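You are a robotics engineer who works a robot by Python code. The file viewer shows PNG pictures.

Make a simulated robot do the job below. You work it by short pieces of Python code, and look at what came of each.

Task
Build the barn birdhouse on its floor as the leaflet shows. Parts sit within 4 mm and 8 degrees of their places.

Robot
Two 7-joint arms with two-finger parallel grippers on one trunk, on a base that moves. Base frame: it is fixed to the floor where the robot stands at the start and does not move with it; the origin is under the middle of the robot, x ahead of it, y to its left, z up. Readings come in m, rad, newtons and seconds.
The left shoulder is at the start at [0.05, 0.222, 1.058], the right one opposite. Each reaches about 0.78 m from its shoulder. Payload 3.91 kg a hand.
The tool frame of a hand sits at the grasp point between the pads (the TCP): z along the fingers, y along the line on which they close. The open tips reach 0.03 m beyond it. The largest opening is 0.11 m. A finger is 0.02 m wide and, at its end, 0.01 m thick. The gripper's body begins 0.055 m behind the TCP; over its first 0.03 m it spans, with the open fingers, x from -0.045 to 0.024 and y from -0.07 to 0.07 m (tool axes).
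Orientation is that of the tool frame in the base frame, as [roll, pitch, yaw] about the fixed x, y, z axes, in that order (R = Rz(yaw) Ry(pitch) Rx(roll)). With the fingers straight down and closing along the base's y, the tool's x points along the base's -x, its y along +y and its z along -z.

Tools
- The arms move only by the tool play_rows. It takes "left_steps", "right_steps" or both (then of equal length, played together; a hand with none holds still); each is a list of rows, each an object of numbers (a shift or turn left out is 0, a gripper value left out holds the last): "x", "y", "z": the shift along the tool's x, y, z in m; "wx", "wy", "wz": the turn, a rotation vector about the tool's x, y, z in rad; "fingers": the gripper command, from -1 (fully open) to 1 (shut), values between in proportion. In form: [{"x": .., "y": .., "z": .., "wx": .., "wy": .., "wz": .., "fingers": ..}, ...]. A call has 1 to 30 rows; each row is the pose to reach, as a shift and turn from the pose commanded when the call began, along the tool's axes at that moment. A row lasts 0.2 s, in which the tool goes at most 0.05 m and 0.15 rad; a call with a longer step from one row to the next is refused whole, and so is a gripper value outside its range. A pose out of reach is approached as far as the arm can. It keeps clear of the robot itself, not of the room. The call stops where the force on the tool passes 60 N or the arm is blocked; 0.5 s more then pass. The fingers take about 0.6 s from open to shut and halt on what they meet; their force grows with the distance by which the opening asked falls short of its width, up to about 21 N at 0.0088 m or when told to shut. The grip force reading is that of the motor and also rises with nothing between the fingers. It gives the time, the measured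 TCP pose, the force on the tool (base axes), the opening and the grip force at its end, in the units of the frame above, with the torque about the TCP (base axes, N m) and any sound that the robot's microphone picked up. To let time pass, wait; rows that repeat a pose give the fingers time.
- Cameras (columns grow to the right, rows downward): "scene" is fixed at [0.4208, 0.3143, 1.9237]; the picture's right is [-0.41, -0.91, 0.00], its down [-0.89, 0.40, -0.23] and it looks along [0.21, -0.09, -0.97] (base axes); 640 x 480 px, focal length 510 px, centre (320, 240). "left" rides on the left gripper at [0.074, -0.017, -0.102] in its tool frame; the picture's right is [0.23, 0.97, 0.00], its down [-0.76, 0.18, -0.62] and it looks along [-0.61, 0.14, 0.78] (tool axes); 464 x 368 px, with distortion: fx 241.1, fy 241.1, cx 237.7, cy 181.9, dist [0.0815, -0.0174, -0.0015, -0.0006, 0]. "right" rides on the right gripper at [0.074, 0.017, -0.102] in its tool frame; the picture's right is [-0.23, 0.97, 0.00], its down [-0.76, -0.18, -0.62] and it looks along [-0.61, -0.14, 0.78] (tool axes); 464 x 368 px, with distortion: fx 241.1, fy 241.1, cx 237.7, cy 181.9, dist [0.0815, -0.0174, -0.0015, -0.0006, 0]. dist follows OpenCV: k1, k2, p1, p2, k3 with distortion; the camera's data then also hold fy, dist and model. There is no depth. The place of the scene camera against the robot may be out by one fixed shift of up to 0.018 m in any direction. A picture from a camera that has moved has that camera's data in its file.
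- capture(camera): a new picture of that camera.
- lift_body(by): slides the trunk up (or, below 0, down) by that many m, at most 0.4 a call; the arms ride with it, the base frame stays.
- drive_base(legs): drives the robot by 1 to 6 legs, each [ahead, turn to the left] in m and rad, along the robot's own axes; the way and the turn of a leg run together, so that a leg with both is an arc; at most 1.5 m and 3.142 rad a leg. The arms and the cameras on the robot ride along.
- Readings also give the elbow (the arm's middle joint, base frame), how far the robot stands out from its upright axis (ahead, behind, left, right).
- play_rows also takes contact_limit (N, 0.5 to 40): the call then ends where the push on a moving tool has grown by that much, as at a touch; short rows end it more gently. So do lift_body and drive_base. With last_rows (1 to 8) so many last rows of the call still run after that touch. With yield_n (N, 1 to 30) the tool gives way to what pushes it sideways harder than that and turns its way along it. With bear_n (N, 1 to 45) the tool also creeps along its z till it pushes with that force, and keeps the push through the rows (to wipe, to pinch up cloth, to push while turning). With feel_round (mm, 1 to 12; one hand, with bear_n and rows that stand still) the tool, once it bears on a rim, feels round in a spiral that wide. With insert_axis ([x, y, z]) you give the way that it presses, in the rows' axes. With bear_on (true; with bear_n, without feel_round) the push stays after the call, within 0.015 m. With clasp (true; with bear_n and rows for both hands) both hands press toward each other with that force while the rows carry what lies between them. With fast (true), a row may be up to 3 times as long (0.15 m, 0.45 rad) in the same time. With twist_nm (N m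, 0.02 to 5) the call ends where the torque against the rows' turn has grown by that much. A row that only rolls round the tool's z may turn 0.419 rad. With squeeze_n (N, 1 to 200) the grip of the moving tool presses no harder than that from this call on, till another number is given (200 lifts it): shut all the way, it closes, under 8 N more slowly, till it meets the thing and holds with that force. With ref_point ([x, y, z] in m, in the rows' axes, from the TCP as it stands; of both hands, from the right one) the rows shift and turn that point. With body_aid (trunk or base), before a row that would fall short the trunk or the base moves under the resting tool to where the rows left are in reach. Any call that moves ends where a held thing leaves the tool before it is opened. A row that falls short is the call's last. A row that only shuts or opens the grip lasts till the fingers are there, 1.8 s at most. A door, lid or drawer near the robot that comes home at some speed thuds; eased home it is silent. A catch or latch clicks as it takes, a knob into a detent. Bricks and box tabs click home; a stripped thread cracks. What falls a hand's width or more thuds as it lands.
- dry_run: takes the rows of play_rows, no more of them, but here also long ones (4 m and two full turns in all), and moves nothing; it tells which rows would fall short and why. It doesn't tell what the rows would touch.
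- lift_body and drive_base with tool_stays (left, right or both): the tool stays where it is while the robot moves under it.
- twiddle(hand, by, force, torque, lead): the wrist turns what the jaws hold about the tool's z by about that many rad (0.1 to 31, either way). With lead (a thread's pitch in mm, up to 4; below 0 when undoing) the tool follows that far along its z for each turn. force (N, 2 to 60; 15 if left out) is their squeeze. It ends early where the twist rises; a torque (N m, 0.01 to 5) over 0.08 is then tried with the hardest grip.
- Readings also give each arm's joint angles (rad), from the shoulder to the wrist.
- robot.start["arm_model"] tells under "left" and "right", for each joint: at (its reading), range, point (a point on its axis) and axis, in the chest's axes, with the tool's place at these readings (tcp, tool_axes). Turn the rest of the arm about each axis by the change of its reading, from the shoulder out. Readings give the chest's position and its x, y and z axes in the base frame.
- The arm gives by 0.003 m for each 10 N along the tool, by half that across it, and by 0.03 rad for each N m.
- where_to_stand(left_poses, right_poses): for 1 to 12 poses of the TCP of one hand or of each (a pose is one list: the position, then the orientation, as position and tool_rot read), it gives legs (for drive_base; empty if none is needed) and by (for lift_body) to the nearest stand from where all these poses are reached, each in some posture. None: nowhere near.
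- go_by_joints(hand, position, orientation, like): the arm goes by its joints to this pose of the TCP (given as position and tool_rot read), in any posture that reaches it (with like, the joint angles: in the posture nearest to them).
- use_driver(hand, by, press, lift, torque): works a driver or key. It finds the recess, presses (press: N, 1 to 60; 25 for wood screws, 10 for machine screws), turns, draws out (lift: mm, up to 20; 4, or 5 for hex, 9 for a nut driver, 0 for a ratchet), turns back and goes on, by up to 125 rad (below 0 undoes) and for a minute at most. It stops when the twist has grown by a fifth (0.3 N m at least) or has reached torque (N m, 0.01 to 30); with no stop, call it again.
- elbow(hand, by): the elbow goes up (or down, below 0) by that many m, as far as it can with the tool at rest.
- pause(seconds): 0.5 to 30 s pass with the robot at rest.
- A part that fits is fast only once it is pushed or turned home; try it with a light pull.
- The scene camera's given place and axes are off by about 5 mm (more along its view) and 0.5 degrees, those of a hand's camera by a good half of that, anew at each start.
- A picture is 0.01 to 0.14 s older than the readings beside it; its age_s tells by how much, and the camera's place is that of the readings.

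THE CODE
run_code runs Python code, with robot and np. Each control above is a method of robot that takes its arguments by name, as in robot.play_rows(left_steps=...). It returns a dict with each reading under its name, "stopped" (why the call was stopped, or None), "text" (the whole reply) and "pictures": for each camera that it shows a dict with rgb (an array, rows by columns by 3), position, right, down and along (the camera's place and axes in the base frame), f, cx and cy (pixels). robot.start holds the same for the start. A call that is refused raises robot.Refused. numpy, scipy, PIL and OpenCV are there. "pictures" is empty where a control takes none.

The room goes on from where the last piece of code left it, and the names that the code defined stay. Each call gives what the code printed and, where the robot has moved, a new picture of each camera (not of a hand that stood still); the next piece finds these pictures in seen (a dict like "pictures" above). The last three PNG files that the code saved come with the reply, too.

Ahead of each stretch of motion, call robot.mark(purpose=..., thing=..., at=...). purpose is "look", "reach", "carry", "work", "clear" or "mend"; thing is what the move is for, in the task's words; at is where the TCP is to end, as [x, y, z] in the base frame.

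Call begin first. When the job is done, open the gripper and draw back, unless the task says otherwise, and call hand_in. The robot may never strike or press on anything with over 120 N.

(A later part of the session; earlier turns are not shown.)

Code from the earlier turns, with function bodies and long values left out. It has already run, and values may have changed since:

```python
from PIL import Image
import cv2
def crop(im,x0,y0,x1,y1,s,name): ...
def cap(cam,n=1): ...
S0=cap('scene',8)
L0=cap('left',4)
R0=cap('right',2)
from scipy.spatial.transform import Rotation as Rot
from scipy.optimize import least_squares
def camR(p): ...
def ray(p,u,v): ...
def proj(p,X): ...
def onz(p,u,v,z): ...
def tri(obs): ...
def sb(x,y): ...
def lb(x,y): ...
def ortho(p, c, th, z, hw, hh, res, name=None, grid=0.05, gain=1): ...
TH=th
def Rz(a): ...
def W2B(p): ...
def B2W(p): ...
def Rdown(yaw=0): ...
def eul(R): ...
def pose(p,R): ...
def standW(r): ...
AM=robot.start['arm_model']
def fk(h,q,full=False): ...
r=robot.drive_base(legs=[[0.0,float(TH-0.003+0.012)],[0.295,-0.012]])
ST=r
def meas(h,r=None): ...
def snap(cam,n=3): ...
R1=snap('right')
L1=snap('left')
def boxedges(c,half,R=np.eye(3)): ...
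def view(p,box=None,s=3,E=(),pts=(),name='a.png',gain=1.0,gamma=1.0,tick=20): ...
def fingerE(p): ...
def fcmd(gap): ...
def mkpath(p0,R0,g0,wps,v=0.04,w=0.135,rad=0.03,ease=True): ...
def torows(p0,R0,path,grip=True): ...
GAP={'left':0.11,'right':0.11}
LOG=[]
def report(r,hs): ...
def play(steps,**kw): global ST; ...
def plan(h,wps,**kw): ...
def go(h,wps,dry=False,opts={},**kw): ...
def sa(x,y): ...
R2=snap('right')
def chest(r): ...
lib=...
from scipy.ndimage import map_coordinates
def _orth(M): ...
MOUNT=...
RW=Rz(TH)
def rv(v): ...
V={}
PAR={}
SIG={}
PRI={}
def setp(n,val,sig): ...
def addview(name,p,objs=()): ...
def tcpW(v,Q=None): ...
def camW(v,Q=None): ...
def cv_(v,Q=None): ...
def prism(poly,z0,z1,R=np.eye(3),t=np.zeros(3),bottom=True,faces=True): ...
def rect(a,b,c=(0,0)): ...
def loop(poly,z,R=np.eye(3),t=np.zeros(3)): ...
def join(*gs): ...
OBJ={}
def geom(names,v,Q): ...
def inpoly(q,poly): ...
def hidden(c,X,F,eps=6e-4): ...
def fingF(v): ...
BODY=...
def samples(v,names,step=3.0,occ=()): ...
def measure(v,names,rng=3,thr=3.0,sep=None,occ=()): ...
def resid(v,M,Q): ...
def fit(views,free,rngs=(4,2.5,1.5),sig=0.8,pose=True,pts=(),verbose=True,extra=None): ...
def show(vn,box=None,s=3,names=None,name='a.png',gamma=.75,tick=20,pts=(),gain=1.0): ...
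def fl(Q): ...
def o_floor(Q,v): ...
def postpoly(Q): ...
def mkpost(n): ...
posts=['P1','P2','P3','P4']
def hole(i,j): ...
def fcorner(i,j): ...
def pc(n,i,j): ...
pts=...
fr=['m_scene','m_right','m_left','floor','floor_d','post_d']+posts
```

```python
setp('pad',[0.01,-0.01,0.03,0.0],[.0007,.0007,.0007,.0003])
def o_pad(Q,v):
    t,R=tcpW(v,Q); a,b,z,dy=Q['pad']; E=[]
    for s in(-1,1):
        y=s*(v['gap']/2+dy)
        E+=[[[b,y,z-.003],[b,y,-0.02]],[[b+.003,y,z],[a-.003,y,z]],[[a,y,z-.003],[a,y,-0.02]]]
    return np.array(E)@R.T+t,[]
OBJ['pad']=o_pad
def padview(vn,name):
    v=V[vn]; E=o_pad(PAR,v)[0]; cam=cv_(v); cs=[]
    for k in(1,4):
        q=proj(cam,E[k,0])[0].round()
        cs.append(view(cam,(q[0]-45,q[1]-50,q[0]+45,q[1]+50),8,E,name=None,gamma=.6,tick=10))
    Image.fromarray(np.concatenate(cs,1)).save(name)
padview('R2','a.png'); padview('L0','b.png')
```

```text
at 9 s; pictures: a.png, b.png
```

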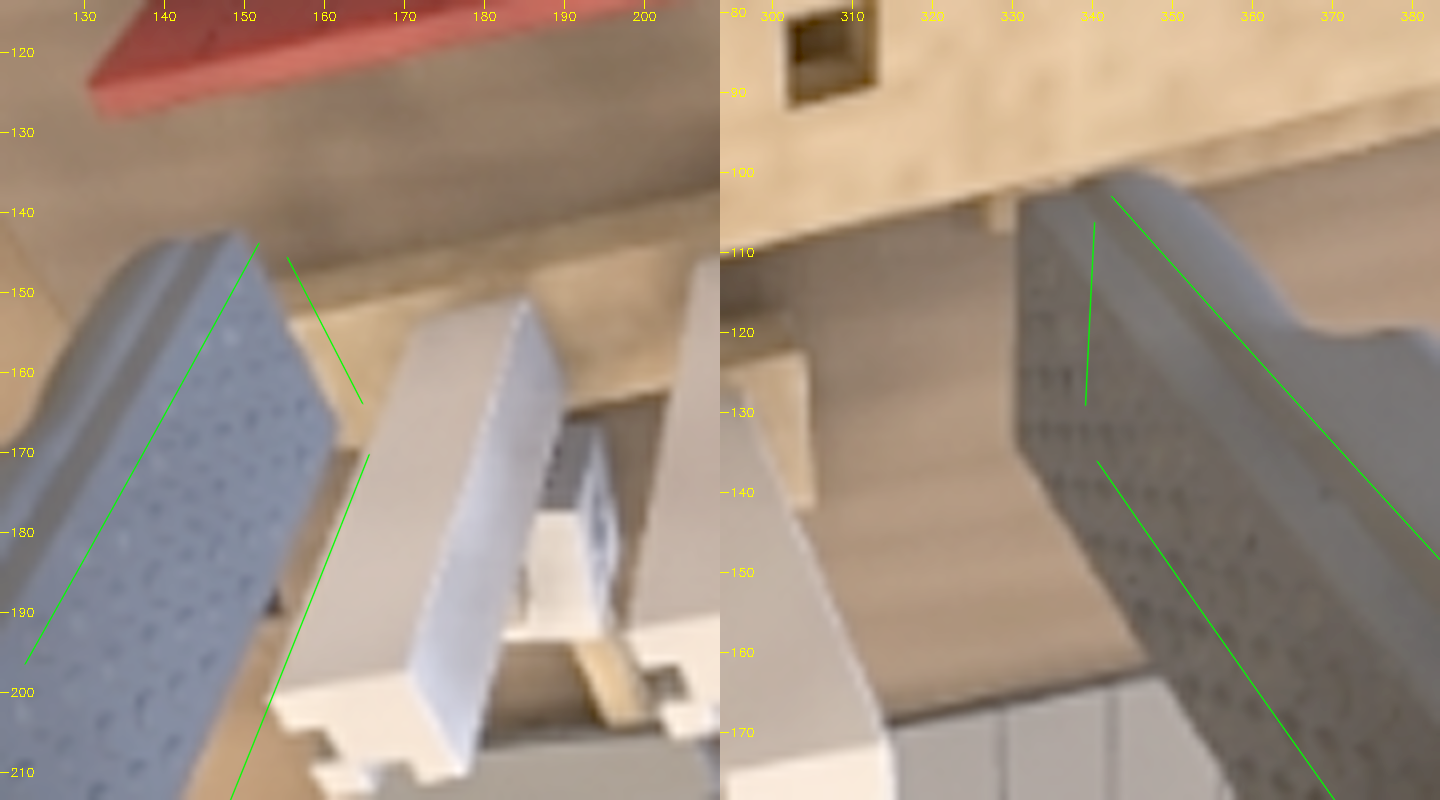

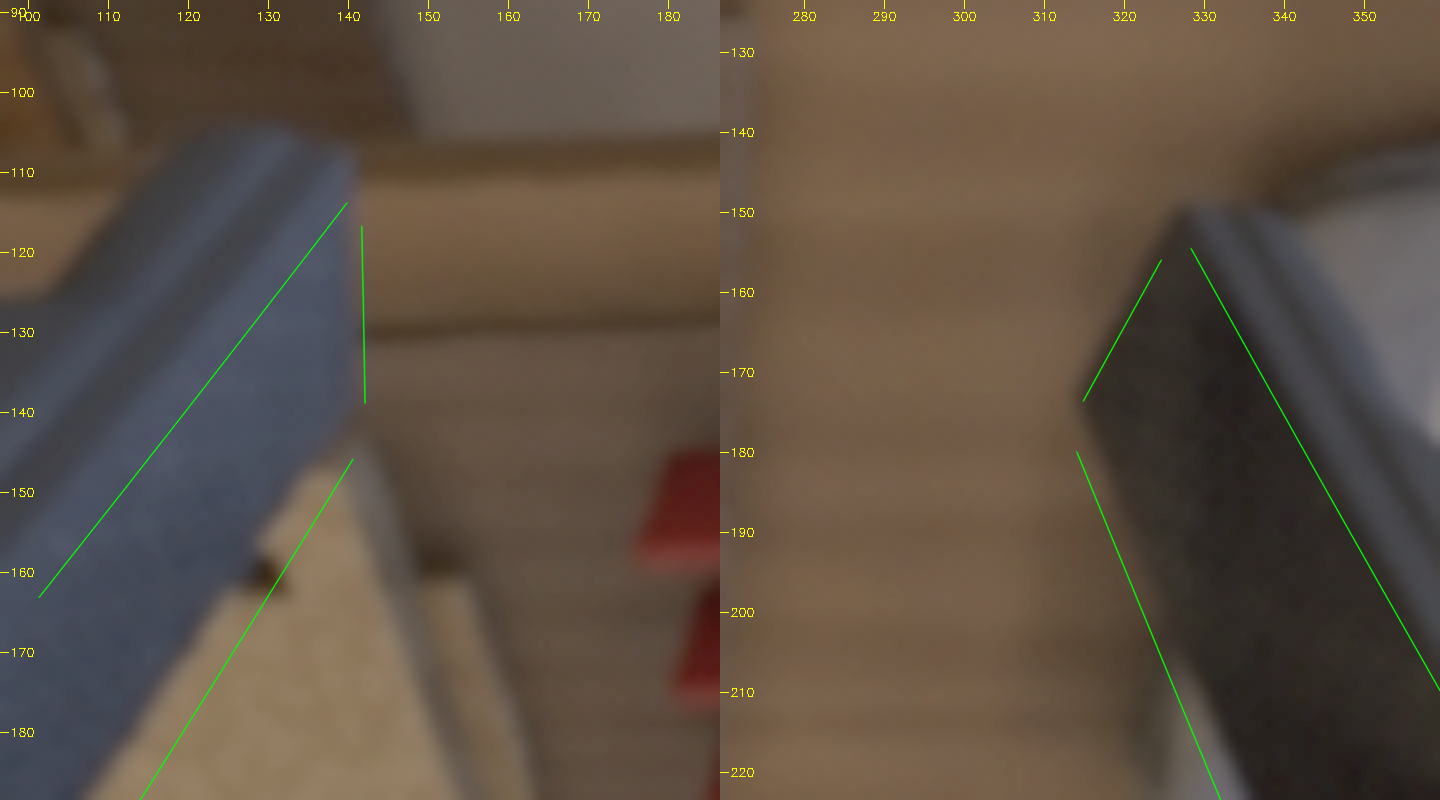

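```python
setp('pad',[0.01,0.0,0.03,0.0,0.0],[.001,.0003,.0005,.0003,.002])
def padc(Q,v,s,e,z=None):
    t,R=tcpW(v,Q); a,x0,zt,dy,tp=Q['pad']
    return t+R@np.array([x0+e*(a+(0 if z is None else tp*(zt-z)/.05)),s*(v['gap']/2+dy),zt if z is None else z])
def o_pad(Q,v):
    E=[]
    for s in(-1,1):
        E+=[[padc(Q,v,s,-1,.027),padc(Q,v,s,-1,-.015)],[padc(Q,v,s,-1)*.85+.15*padc(Q,v,s,1),padc(Q,v,s,-1)*.15+.85*padc(Q,v,s,1)],[padc(Q,v,s,1,.027),padc(Q,v,s,1,-.015)]]
    return np.array(E),[]
OBJ['pad']=o_pad
_fingF=fingF
def fingF(v): return [] if v.get('nofing') else _fingF(v)
for n,src in [('R2p',R2),('R1p',R1),('L0p',L0),('L1p',L1)]:
    addview(n,src,['pad'])['nofing']=True
pp=lambda vn,s,e:(lambda Q:padc(Q,V[vn],s,e))
padpts=[('R2p',pp('R2p',-1,1),149.9,142.6,.6),('R2p',pp('R2p',-1,-1),162.0,167.3,.4),('R2p',pp('R2p',1,1),330.8,103.5,.6),('R2p',pp('R2p',1,-1),330.6,135.0,.4),
('L0p',pp('L0p',-1,1),141.3,107.6,.8),('L0p',pp('L0p',-1,-1),140.5,139.8,.8),('L0p',pp('L0p',1,1),327.8,149.1,.8),('L0p',pp('L0p',1,-1),314.0,172.5,.8)]
fit(['R2p','L0p'],['m_right','m_left','pad'],rngs=(0,0),pts=padpts,pose=False)
fit(['R2p','R1p','L0p','L1p'],['m_right','m_left','pad'],rngs=(2,1.5),pts=padpts,pose=False)
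padview('R2p','a.png')
```

```text
{}
  m_right [-2.5 -0.8 -2.6 -1.2  0.4 -5.9] +- [0.8 0.8 1.  4.8 4.7 2.5]
  m_left [-2.   1.1  3.  -0.4  1.1  0.5] +- [0.8 0.8 1.  4.8 4.7 3.3]
  pad [ 9.7  0.  30.   0.1  0. ] +- [0.1 0.3 0.5 0.3 2. ]
{'R2p': (113, 0.15), 'R1p': (113, 0.17), 'L0p': (122, 0.26), 'L1p': (121, 0.31)}
  m_right [-3.3 -1.3 -3.3  3.6  2.4 -5.9] +- [0.6 0.5 0.9 2.7 2.8 1.1]
  m_left [-2.7  2.7  2.4  5.1 -6.2 -3.5] +- [0.6 0.5 0.8 3.  3.  1.3]
  pad [ 9.8  0.1 30.   0.1 -0.1] +- [0.1 0.3 0.5 0.3 0.1]
at 9 s; pictures: a.png
```

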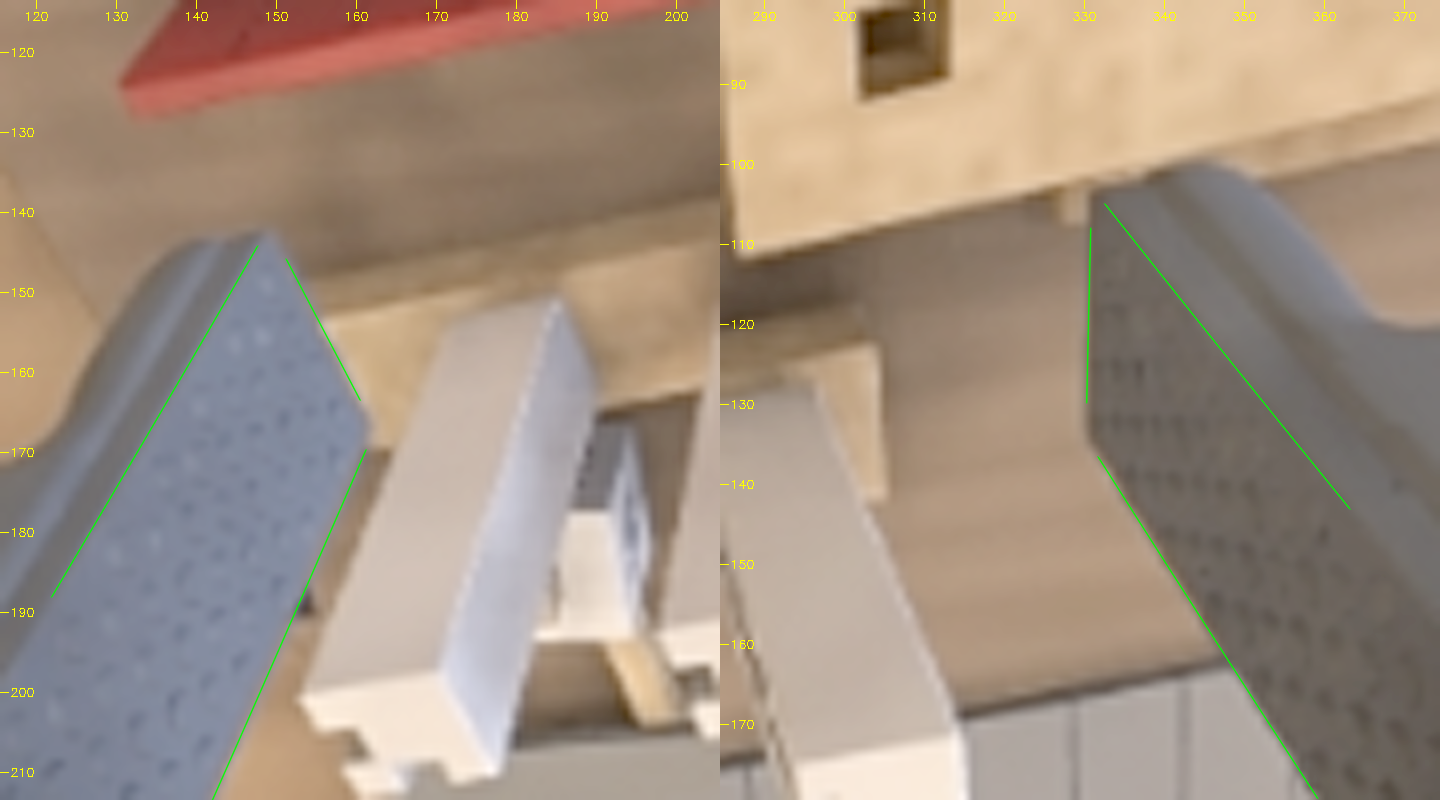

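```python
PADV=['R2p','L0p']
SIG['pad'][1]=0.0007
fit(['S0','R1','L0']+PADV+['R2'],fr+['pad'],rngs=(3,2,1.5),pts=padpts)
p=PAR['P1']
robot.mark(purpose='reach',thing='post',at=list(W2B([p[0],p[1],p[2]-0.005])))
go('right',[([p[0]-0.002,p[1],p[2]+0.052],Rdown(0),0.042)])
R3=snap('right'); addview('R3',R3,posts)
show('R3',(60,0,400,230),4);
```

```text
{'S0': (294, 0.17), 'R1': (46, 0.15), 'L0': (35, 0.06), 'R2p': (114, 0.16), 'L0p': (122, 0.24), 'R2': (425, 0.14)}
  m_scene [  2.5  -0.3 -13.8  -7.4   0.5  -6. ] +- [4.4 4.5 3.5 4.1 3.6 2.6]
  m_right [-3.1 -1.5 -2.5  2.1  3.6 -5.7] +- [0.8 0.3 0.8 2.4 2.  1.1]
  m_left [-3.7  1.8  2.6 11.7  1.6 -1.8] +- [0.8 0.4 0.8 2.4 2.8 1.4]
  floor [ -8.4   7.6 759.2   3.4] +- [1.1 0.6 1.4 2.3]
  floor_d [ 75.9 101.4  50.5  75.6   5.7  20. ] +- [ 0.2  0.4  0.2  0.4  0.1 10. ]
  post_d [10.2  3.4  4.9 95.5] +- [0.1 0.1 0.2 0.7]
  P1 [100.9 -91.  856.8   2.2  -0.1  -1.1] +- [ 1.2  0.6  1.2 14.1  2.6  2.5]
  P2 [ 101.7 -141.2  855.8   -3.9   -0.4    1.3] +- [ 1.2  0.6  1.3 12.4  2.4  2.6]
  P3 [ 102.3 -191.9  855.2  -12.9   -1.5    0.6] +- [ 1.3  0.7  1.5 12.3  2.3  2.5]
  P4 [ 102.9 -242.7  854.6   -1.1   -1.    -0. ] +- [ 1.4  1.   1.6 12.1  2.4  2.5]
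  pad [ 9.8  0.2 30.1 -0.1 -0. ] +- [0.1 0.7 0.5 0.3 0.2]
  v_R2 [ 0.4 -0.6  0.3  0.1 -0.4 -0.3] +- [0.4 0.4 0.5 0.9 1.  1. ]
right t 10.2 W [   8.765  -140.6028  943.4   ] yaw -0.08 zdir [-0.001   0.0006 -1.    ] F [ 0.8  0.2 -0.6] gap 0.096 0.0 q [-1.155, 2.56, 1.274, 1.719, -1.236, 1.463, -2.073]
  !! ['right hand out of reach, approached as far as the arm can: row 1 (row 1: joint 1, 2 at its end (1 is at the shoulder); short by 0.022 m and 0.0 rad)', "right joints allow a turn about the tool's z of: [5.061, -0.873]"]
at 10 s; pictures: scene, right, a.png
```

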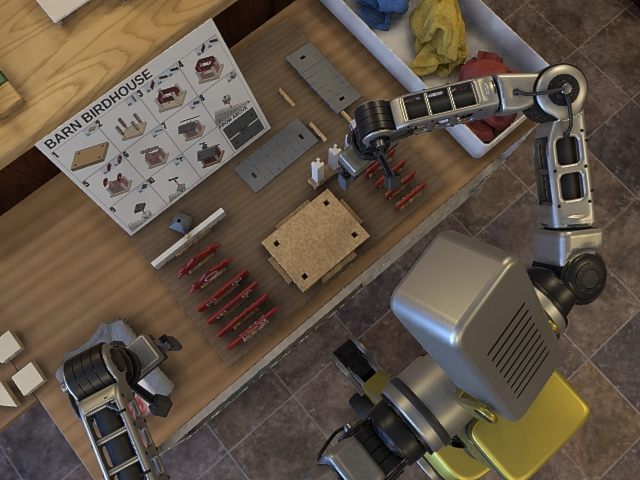

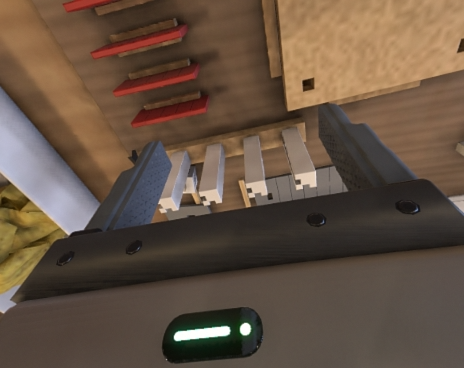

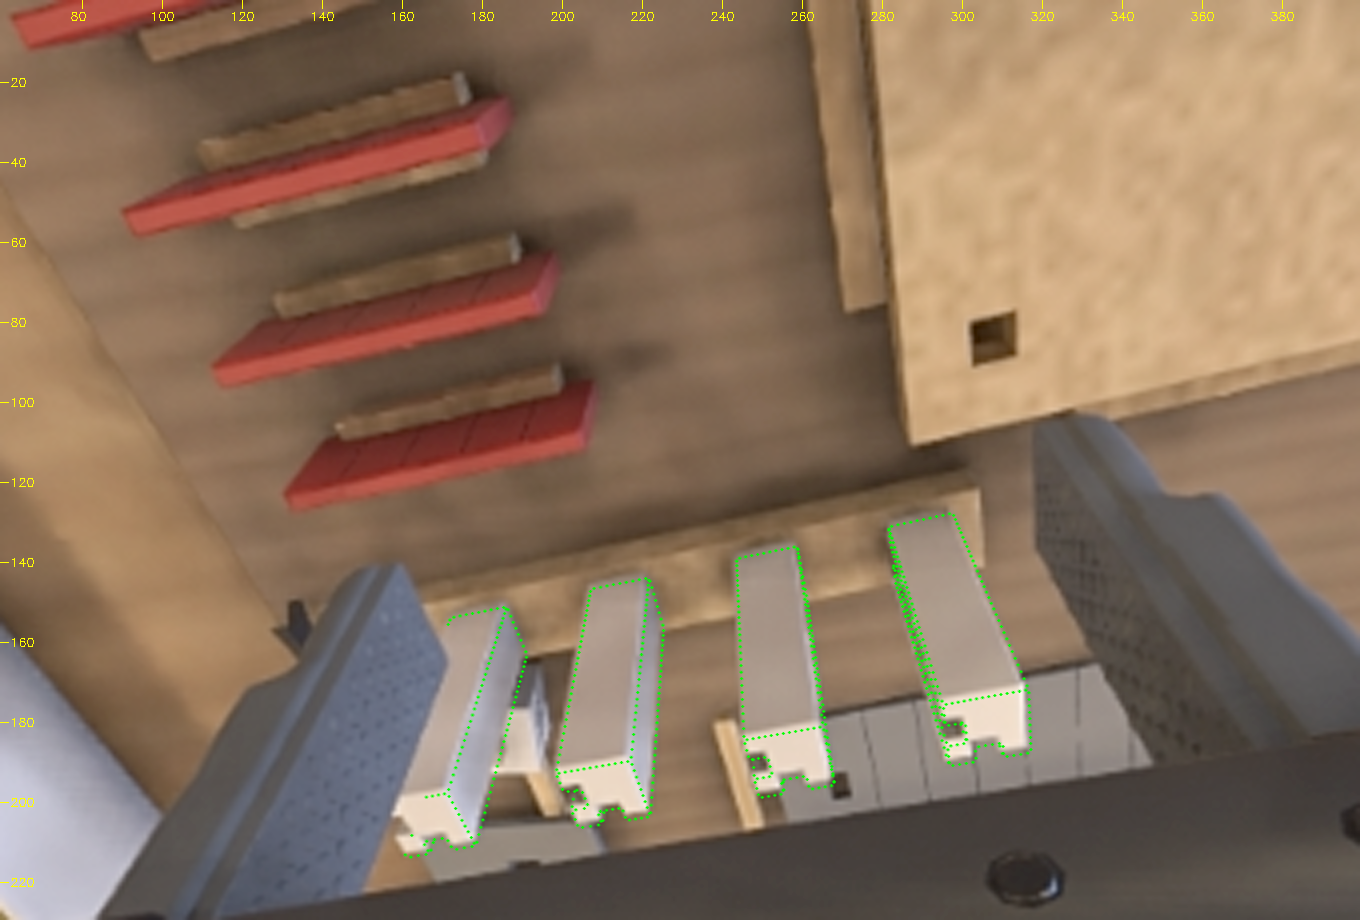

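```python
def toChest(pW,R):
    cp,cR=chest(ST); return cR.T@(W2B(pW)-cp),cR.T@R
def ik(h,pW,R,q0,ez=None,wz=1.0):
    p,Rc=toChest(pW,R); lo,hi=np.array(AM[h]['range']).T
    def f(q):
        t,Rt,pts=fk(h,q,True); o=[(t-p)*10,Rot.from_matrix(Rc.T@Rt).as_rotvec()*3,(q-q0)*1e-3]
        if ez is not None: o.append([(pts[3][2]-ez)*wz*.3])
        return np.concatenate(o)
    s=least_squares(f,np.clip(q0,lo+1e-3,hi-1e-3),bounds=(lo,hi)); t,Rt,pts=fk(h,s.x,True)
    return s.x,np.linalg.norm(t-p),pts[3]
def jpath(h,qa,qb):
    T=[fk(h,qa+(qb-qa)*s,True) for s in np.linspace(0,1,21)]; P=np.array([t[0] for t in T]); a,b=P[0],P[-1]
    s=np.clip((P-a)@(b-a)/((b-a)@(b-a)),0,1); dev=np.linalg.norm(P-a-s[:,None]*(b-a),axis=1).max()
    return 'dev %.3f minz %.3f tilt %.0f elbowz %.3f ymax %.2f'%(dev,P[:,2].min()+1.059,np.degrees(max(np.arccos(-t[1][2,2]) for t in T)),min(t[2][3][2] for t in T)+1.059,abs(P[:,1]).max())
qa=np.array(ST['right_joint angles'])
for tgt in [(0.10,-0.09,0.96),(0.03,-0.30,0.98),(-0.03,-0.33,0.98),(-0.08,-0.35,1.0),(0.03,-0.38,1.0),(-0.1,-0.28,1.0)]:
    for ez in (0.1,0.03):
        q,e,el=ik('right',tgt,Rdown(0),np.array([1.8,.8,-1.8,1.7,-1.3,1.6,-2.3]),ez)
        print(tgt,q.round(2),round(e,4),el.round(2),jpath('right',qa,q))
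go('right',[([0.1,-0.091,0.909],Rdown(0))],dry=True);
```

```text
code19:15: RuntimeWarning: invalid value encountered in arccos
  return 'dev %.3f minz %.3f tilt %.0f elbowz %.3f ymax %.2f'%(dev,P[:,2].min()+1.059,np.degrees(max(np.arccos(-t[1][2,2]) for t in T)),min(t[2][3][2] for t in T)+1.059,abs(P[:,1]).max())
(0.1, -0.09, 0.96) [ 1.94  0.24 -1.91  1.14 -1.14  1.51 -2.32] 0.0 [ 0.33 -0.28  0.1 ] dev 0.385 minz 0.834 tilt 43 elbowz 0.965 ymax 0.51
(0.1, -0.09, 0.96) [ 1.66  0.27 -1.4   1.14 -1.57  1.78 -2.26] 0.0 [ 0.34 -0.28  0.03] dev 0.411 minz 0.829 tilt 33 elbowz 0.947 ymax 0.53
(0.03, -0.3, 0.98) [ 2.14  0.9  -2.    1.61 -1.23  1.59 -2.51] 0.0 [ 0.22 -0.44  0.1 ] dev 0.235 minz 0.907 tilt 25 elbowz 1.040 ymax 0.50
(0.03, -0.3, 0.98) [ 1.71  0.93 -1.4   1.61 -1.47  1.85 -2.45] 0.0 [ 0.24 -0.45  0.03] dev 0.244 minz 0.922 tilt 16 elbowz 1.026 ymax 0.51
(-0.03, -0.33, 0.98) [ 2.35  1.09 -2.18  1.85 -1.22  1.58 -2.49] 0.0 [ 0.17 -0.48  0.1 ] dev 0.182 minz 0.927 tilt 21 elbowz 1.059 ymax 0.49
(-0.03, -0.33, 0.98) [ 1.77  1.15 -1.44  1.85 -1.4   1.84 -2.42] 0.0 [ 0.19 -0.49  0.03] dev 0.181 minz 0.945 tilt 16 elbowz 1.049 ymax 0.49
(-0.08, -0.35, 1.0) [ 2.68  1.21 -2.4   1.99 -1.17  1.65 -2.5 ] 0.0 [ 0.12 -0.5   0.1 ] dev 0.151 minz 0.945 tilt 20 elbowz 1.064 ymax 0.48
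(-0.08, -0.35, 1.0) [ 1.86  1.3  -1.43  1.99 -1.32  1.91 -2.41] 0.0 [ 0.14 -0.5   0.03] dev 0.141 minz 0.945 tilt 18 elbowz 1.062 ymax 0.47
(0.03, -0.38, 1.0) [ 2.23  1.   -2.09  1.48 -1.24  1.66 -2.74] 0.0 [ 0.2  -0.46  0.1 ] dev 0.197 minz 0.913 tilt 22 elbowz 1.051 ymax 0.53
(0.03, -0.38, 1.0) [ 1.73  1.04 -1.36  1.48 -1.52  1.92 -2.68] 0.0 [ 0.22 -0.47  0.03] dev 0.204 minz 0.941 tilt 17 elbowz 1.038 ymax 0.53
(-0.1, -0.28, 1.0) [ 2.43  1.14 -2.07  2.14 -1.13  1.65 -2.22] 0.0 [ 0.15 -0.49  0.1 ] dev 0.182 minz 0.945 tilt 21 elbowz 1.064 ymax 0.45
(-0.1, -0.28, 1.0) [ 1.76  1.17 -1.29  2.14 -1.25  1.91 -2.11] 0.0 [ 0.18 -0.49  0.03] dev 0.168 minz 0.945 tilt 15 elbowz 1.053 ymax 0.43
4 right hand would fall short: row 1, 2, 3, 4 (row 1: joint 1, 2 at its end (1 is at the shoulder); short by 0.021 m and 0.0 rad; another posture of the arm reaches the last pose; with body_aid the robot looks for a place from which the rows are in reach)
at 10 s; pictures: scene
```

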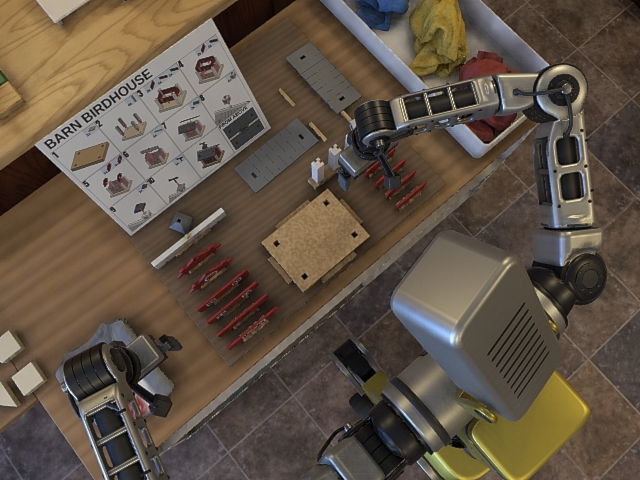

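```python
X,e=tri([(cv_(V['S0']),478,153),(cv_(V['R1']),191,104)]); print('tray rim',X,e)
X2,e=tri([(cv_(V['S0']),561,84),(cv_(V['R1']),16,157)]); print('tray rim',X2,e)
tgt=(-0.03,-0.33,0.98)
q,e,el=ik('right',tgt,Rdown(0),np.array([1.8,.8,-1.8,1.7,-1.3,1.6,-2.3]),0.04); print(q,jpath('right',qa,q))
def byjoints(h,pW,R,like):
    global ST
    r=robot.go_by_joints(hand=h,position=[float(a) for a in W2B(pW)],orientation=[float(a) for a in eul(R)],like=[float(a) for a in like]); ST=r; LOG.append(r); report(r,[h]); return r
if max(X[2],X2[2])<0.87:
    robot.mark(purpose='mend',thing='post',at=list(W2B(tgt)))
    byjoints('right',tgt,Rdown(0),q)
```

```text
tray rim [-0.1007 -0.4269  0.7567] [array([-0.1,  1.3]), array([-0.8,  1.9])]
tray rim [-0.107  -0.6566  0.8334] [array([-0.1,  0. ]), array([-0.2, -0. ])]
[ 1.8615  1.154  -1.5569  1.85   -1.3769  1.8057 -2.4245] dev 0.183 minz 0.944 tilt 16 elbowz 1.052 ymax 0.49
right t 16.4 W [ -29.3469 -329.3852  981.3   ] yaw -0.31 zdir [ 0.002   0.0026 -1.    ] F [-0.8  0.9  0. ] gap 0.096 0.0 q [1.824, 1.154, -1.501, 1.852, -1.384, 1.827, -2.412]
at 16 s; pictures: scene, right
```

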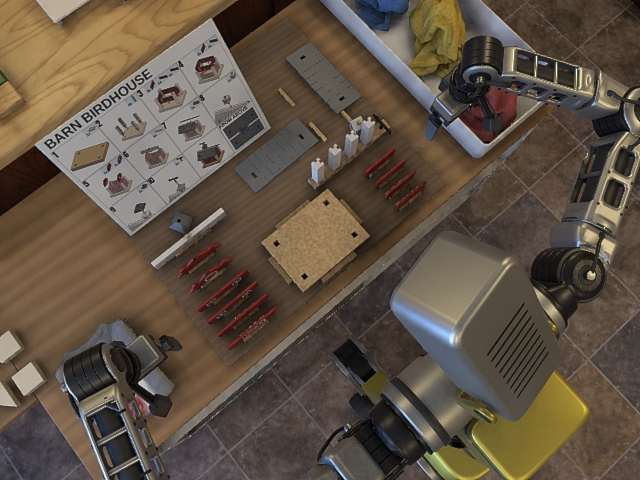

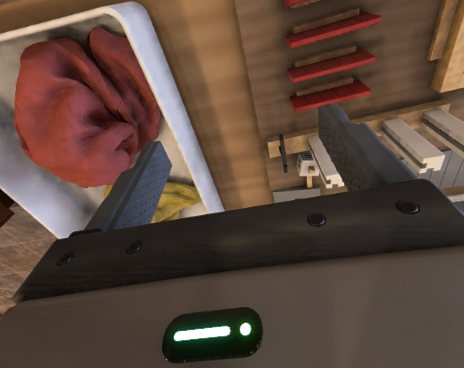

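```python
R4=snap('right'); addview('R4',R4,['floor']+posts); V['R3']['objs']=['floor']+posts
GAP['right']=0.096
p=PAR['P1']
wp=[([p[0]-0.002,p[1],p[2]+0.052],Rdown(0),0.042)]
d=go('right',wp,dry=True)
if 'every row' in d['text']:
    robot.mark(purpose='reach',thing='post',at=list(W2B([p[0],p[1],p[2]-0.005])))
    go('right',wp)
    R5=snap('right'); addview('R5',R5,posts)
    show('R5',(60,0,400,230),4);
show('R4',(250,0,464,220),5,name='b.png');
```

```text
9 every row is in reach
right t 18.6 W [ 98.3966 -89.0481 906.9   ] yaw 0.09 zdir [-0.004  -0.0006 -1.    ] F [-0.7  1.   0.5] gap 0.0419 0.1 q [1.658, 0.293, -1.576, 1.194, -1.497, 1.621, -2.244]
  !! ["right joints allow a turn about the tool's z of: [5.236, -0.698]"]
at 19 s; pictures: scene, right, a.png, b.png
```

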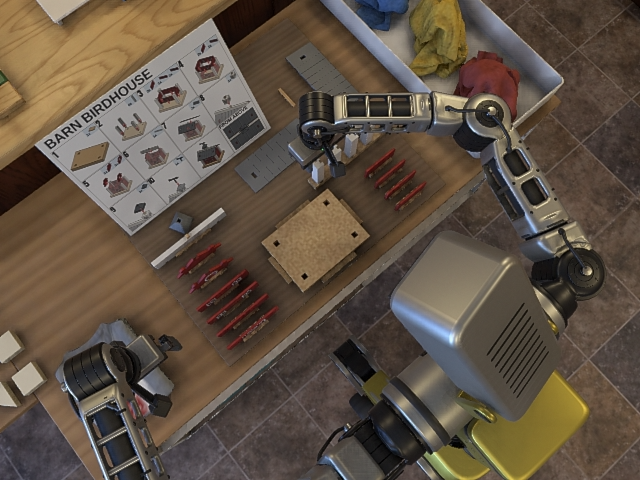

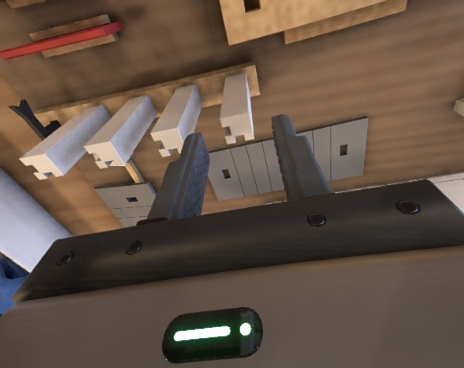

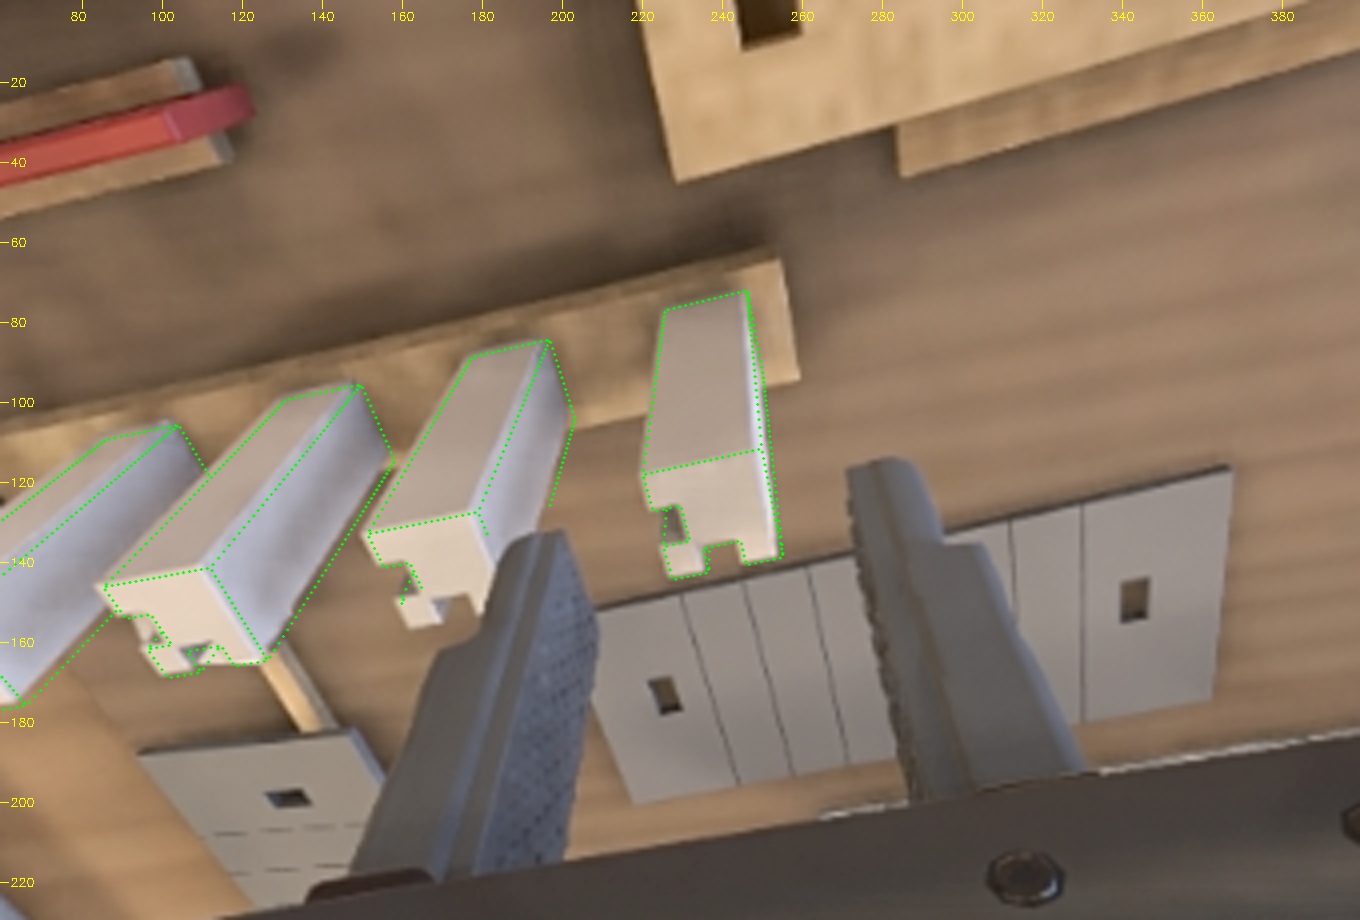

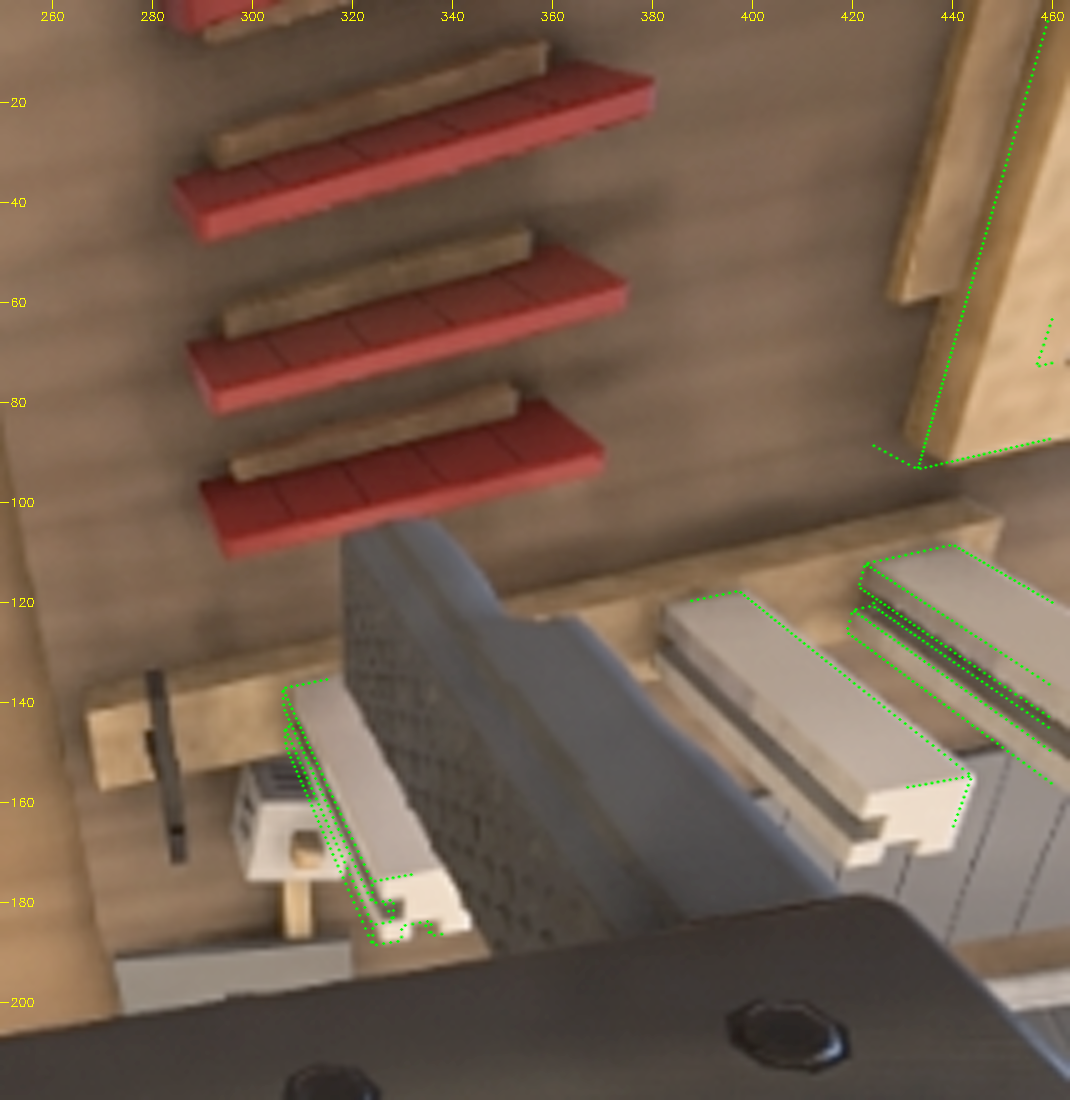

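```python
V['R5']['objs']=['floor']+posts
pts2=pts+[('R4',fcorner(1,-1),440.5,91.9,.5),('R5',fcorner(1,-1),228.8,45.3,.5),('R4',pc('P2',-1,1),443.6,154.5,.7),('R5',pc('P1',-1,1),249.7,111.3,.7),('R5',pc('P1',-1,-1),219.8,117.8,.7),('R5',pc('P3',-1,-1),84.0,146,.7)]
VS=['S0','R1','L0']+PADV+['R2','R3','R4','R5']
fit(VS,fr+['pad'],rngs=(0,0),pts=pts2+padpts,verbose=1)
print([(a[0],(proj(cv_(V[a[0]]),a[1](PAR))[0]-a[2:4]).round(1)) for a in pts2])
fit(VS,fr+['pad'],rngs=(3,2,1.5),pts=padpts,verbose=2)
show('R4',(360,0,464,180),5,name='b.png');
```

```text
{}
  m_scene [ -0.6   5.7 -12.4  -3.1   2.4  -8.5] +- [7.6 7.6 5.8 6.5 6.5 5.1]
  m_right [-2.5 -0.6 -1.9 -3.  -0.8 -5.3] +- [0.9 0.6 0.9 3.8 3.4 2.1]
  m_left [-2.5  1.5  3.   2.6 -0.4  0.6] +- [0.9 0.6 1.  3.8 3.3 3. ]
  floor [ -9.4   9.  763.9   4.2] +- [1.3 0.9 1.8 5.7]
  floor_d [ 75.  100.7  50.1  75.9   5.8  20. ] +- [ 0.7  0.8  0.4  0.5  2.  10. ]
  post_d [10.5  4.5  6.  95. ] +- [ 0.3  2.   2.  10. ]
  P1 [102.5 -91.1 852.9   1.4   0.    0. ] +- [ 1.4  0.5  2.1 20.7  3.   3. ]
  P2 [ 103.9 -141.8  853.3   -0.5    0.     0. ] +- [ 1.5  1.   1.8 30.   3.   3. ]
  P3 [ 103.2 -193.9  853.2  -14.     0.     0. ] +- [ 1.5  1.5  2.2 27.5  3.   3. ]
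  P4 [ 105.7 -244.2  851.7    8.8    0.     0. ] +- [ 2.8  2.4  3.8 29.5  3.   3. ]
  pad [ 9.7  0.  30.1 -0.1  0. ] +- [0.1 0.7 0.5 0.3 2. ]
  v_R5 [ 0.2  0.4 -0.   0.2 -0.1  0.1] +- [0.4 0.4 0.5 1.  1.  1. ]
[('R2', array([-0.2,  0.4])), ('R2', array([0.4, 0. ])), ('R2', array([-0.1,  0.4])), ('R2', array([-0.5,  0. ])), ('R2', array([-0.2, -0.3])), ('R2', array([-0.4,  0.1])), ('R2', array([-0.3, -0.3])), ('R1', array([0.3, 0.1])), ('R1', array([0.5, 0.1])), ('L0', array([-0.2, -0.2])), ('L0', array([ 1.1, -0.4])), ('L0', array([-0.7,  0. ])), ('S0', array([ 0. , -0.1])), ('S0', array([-0.1, -0.2])), ('S0', array([0.3, 0.2])), ('S0', array([ 0. , -0.1])), ('S0', array([-0.5,  0.8])), ('S0', array([-0.3,  0.2])), ('S0', array([0.3, 0.1])), ('S0', array([-0.5, -0.5])), ('R4', array([-0.4, -0.2])), ('R5', array([0.2, 0. ])), ('R4', array([-0.1,  0. ])), ('R5', array([ 0.1, -0.1])), ('R5', array([ 0.1, -0. ])), ('R5', array([0.1, 0.2]))]
{'S0': (298, 0.19), 'R1': (68, 0.09), 'L0': (34, 0.07), 'R2p': (114, 0.16), 'L0p': (122, 0.21), 'R2': (440, 0.12), 'R3': (423, 0.11), 'R4': (215, 0.09), 'R5': (481, 0.12)}
  m_scene [ -2.4  -1.6 -16.1  -4.5  -3.1  -5. ] +- [4.4 4.4 2.8 4.  3.6 1.8]
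  m_right [-2.8 -1.3 -2.  -3.1  3.3 -5.1] +- [0.7 0.3 0.8 1.6 1.5 1. ]
  m_left [-3.3  2.5  2.7  8.2 -3.6 -2.7] +- [0.8 0.4 0.8 2.2 2.3 1.4]
  floor [ -9.5   8.5 765.    2.9] +- [0.9 0.4 1.1 1.6]
  floor_d [ 75.2 100.4  50.1  75.1   6.   20. ] +- [ 0.2  0.2  0.2  0.2  0.1 10. ]
  post_d [10.1  3.4  5.  94.4] +- [0.  0.1 0.1 0.3]
  P1 [101.1 -91.3 856.6   2.2   0.2  -1.2] +- [0.9 0.3 1.  5.5 1.8 1.8]
  P2 [ 101.  -141.5  856.7    3.2   -0.4    1.2] +- [0.8 0.3 0.9 6.5 1.6 1.7]
  P3 [ 101.  -191.5  856.8    3.7   -2.1    0.1] +- [0.9 0.4 1.  5.6 1.8 1.8]
  P4 [ 105.2 -244.2  851.8   -7.1    0.3    3.6] +- [0.9 0.5 1.  8.6 2.1 2.2]
  pad [ 9.8  0.  30.1 -0.1 -0. ] +- [0.1 0.7 0.5 0.3 0.2]
  v_R1 [-0.1  0.2  0.1  0.2 -0.1  0.3] +- [0.4 0.4 0.4 0.9 0.9 0.9]
  v_L0 [-0.1 -0.  -0.1  0.1  0.3 -0.1] +- [0.5 0.5 0.5 1.  1.  1. ]
  v_R2p [ 0. -0.  0.  0.  0.  0.] +- [0.5 0.5 0.5 1.  1.  1. ]
  v_L0p [ 0. -0. -0. -0. -0. -0.] +- [0.5 0.5 0.5 1.  1.  1. ]
  v_R2 [ 0.3 -0.7 -0.6 -0.1 -0.2 -0.6] +- [0.3 0.3 0.3 0.8 0.9 0.7]
  v_R3 [ 0.6  0.3  0.7  0.9 -0.7 -0.4] +- [0.3 0.3 0.3 0.8 0.9 0.7]
  v_R4 [-0.4 -0.4 -0.4 -1.1  0.5  0.6] +- [0.4 0.4 0.4 0.9 0.9 0.9]
  v_R5 [-0.1  0.5  0.2  0.2 -0.2  0. ] +- [0.3 0.3 0.3 0.8 0.8 0.8]
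at 19 s; pictures: b.png
```

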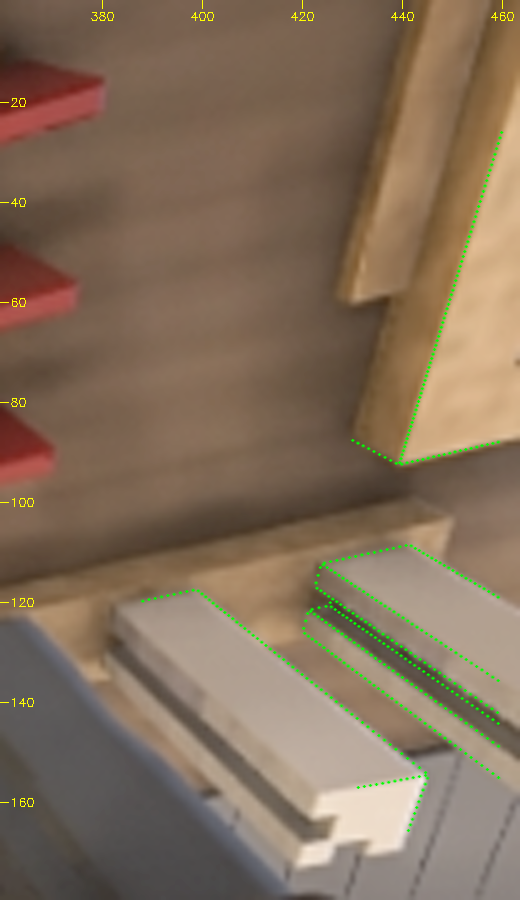

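```python
setp('floor_d',[.075,.100,.050,.075,.006,.02],[.0001,.0001,.00005,.00005,.0005,0.003])
setp('post_d',[.010,.0035,.005,.0945],[.0001,.0003,.0003,.002])
PAR['P4']=np.array([.101,-.2415,.8567,0,0,0])
fit(VS,fr+['pad'],rngs=(2,1.5),pts=padpts,verbose=1)
def here(vn):
    "tool pose (W) as the pictures give it"
    return tcpW(V[vn])
def rel(h,vn,wps,dry=False,opts={},**kw):
    "like go, but from the pose fitted to view vn"
    t,R=here(vn); p0=W2B(t); R0=RW@R
    ww=[(W2B(x[0]),x[1],x[2] if len(x)>2 else None) for x in wps]
    path=mkpath(p0,R0,GAP[h],ww,**kw); rows=torows(p0,R0,path,grip=any(x[2] is not None for x in ww))
    if dry: r=robot.dry_run(**{h+'_steps':rows[:30]}); print(len(rows),r['text']); return r
    GAP[h]=path[-1][2]
    return play({h:rows},**opts)
def grip(h,gap,**opts):
    GAP[h]=gap; return play({h:[{'fingers':fcmd(gap)}]},**opts)
print(here('R5'))
p=PAR['P1']; FT=PAR['floor'][3]
rel('right','R5',[([p[0],p[1],p[2]-0.003],Rdown(FT))],v=0.025)
grip('right',0.0)
R6=snap('right'); addview('R6',R6,posts+['floor'])
show('R6',(60,0,400,230),3);
```

```text
{'S0': (299, 0.14), 'R1': (66, 0.11), 'L0': (37, 0.1), 'R2p': (114, 0.15), 'L0p': (122, 0.2), 'R2': (446, 0.12), 'R3': (423, 0.13), 'R4': (214, 0.08), 'R5': (588, 0.11)}
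  m_scene [  2.8  -1.8 -17.8  -7.4  -0.1  -3.6] +- [4.1 4.2 2.1 3.8 3.4 1.6]
  m_right [-2.9 -1.4 -2.1 -2.   4.  -5. ] +- [0.7 0.2 0.8 1.5 1.4 1. ]
  m_left [-3.1  2.6  2.9  5.8 -4.5 -3.4] +- [0.8 0.3 0.8 2.2 1.9 1.3]
  floor [ -9.7   8.2 765.7   2.6] +- [0.8 0.3 0.9 1.5]
  floor_d [ 75.  100.1  50.   75.    6.   20. ] +- [0.1 0.1 0.  0.  0.1 3. ]
  post_d [10.1  3.4  5.  94. ] +- [0.  0.1 0.1 0.3]
  P1 [100.5 -91.4 857.    3.1   0.4  -0.3] +- [0.8 0.3 0.9 5.5 1.8 1.7]
  P2 [ 100.6 -141.3  857.1    4.9    0.1    2.1] +- [0.8 0.3 0.9 6.3 1.6 1.7]
  P3 [ 100.7 -191.3  857.     8.3   -1.2    1.5] +- [0.8 0.4 0.9 5.6 1.8 1.7]
  P4 [ 100.6 -241.1  857.2   12.1   -1.3   -1.2] +- [0.8 0.4 0.9 5.6 1.9 1.7]
  pad [ 9.8 -0.  30.1 -0.1 -0. ] +- [0.1 0.7 0.5 0.3 0.2]
  v_R5 [-0.3  0.3  0.1 -0.  -0.2  0.5] +- [0.3 0.3 0.3 0.8 0.8 0.8]
(array([ 0.0979, -0.0898,  0.9069]), array([[-1.    , -0.0027, -0.0041],
       [-0.0027,  1.    , -0.0007],
       [ 0.0041, -0.0007, -1.    ]]))
right t 19.8 W [ 99.9079 -93.8643 851.7   ] yaw 0.09 zdir [-0.002  -0.0006 -1.    ] F [-1.4 -0.1 -0.2] gap 0.0419 0.1 q [1.567, 0.304, -1.616, 1.204, -1.555, 1.527, -2.248]
  !! ["right joints allow a turn about the tool's z of: [5.236, -0.698]"]
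right t 20.6 W [100.1641 -92.2723 852.7   ] yaw 0.15 zdir [-0.001   0.0026 -1.    ] F [0.2 1.1 0. ] gap 0.0197 20.6 q [1.567, 0.305, -1.614, 1.204, -1.555, 1.524, -2.248]
  !! ["right joints allow a turn about the tool's z of: [5.236, -0.698]"]
at 21 s; pictures: scene, right, a.png
```

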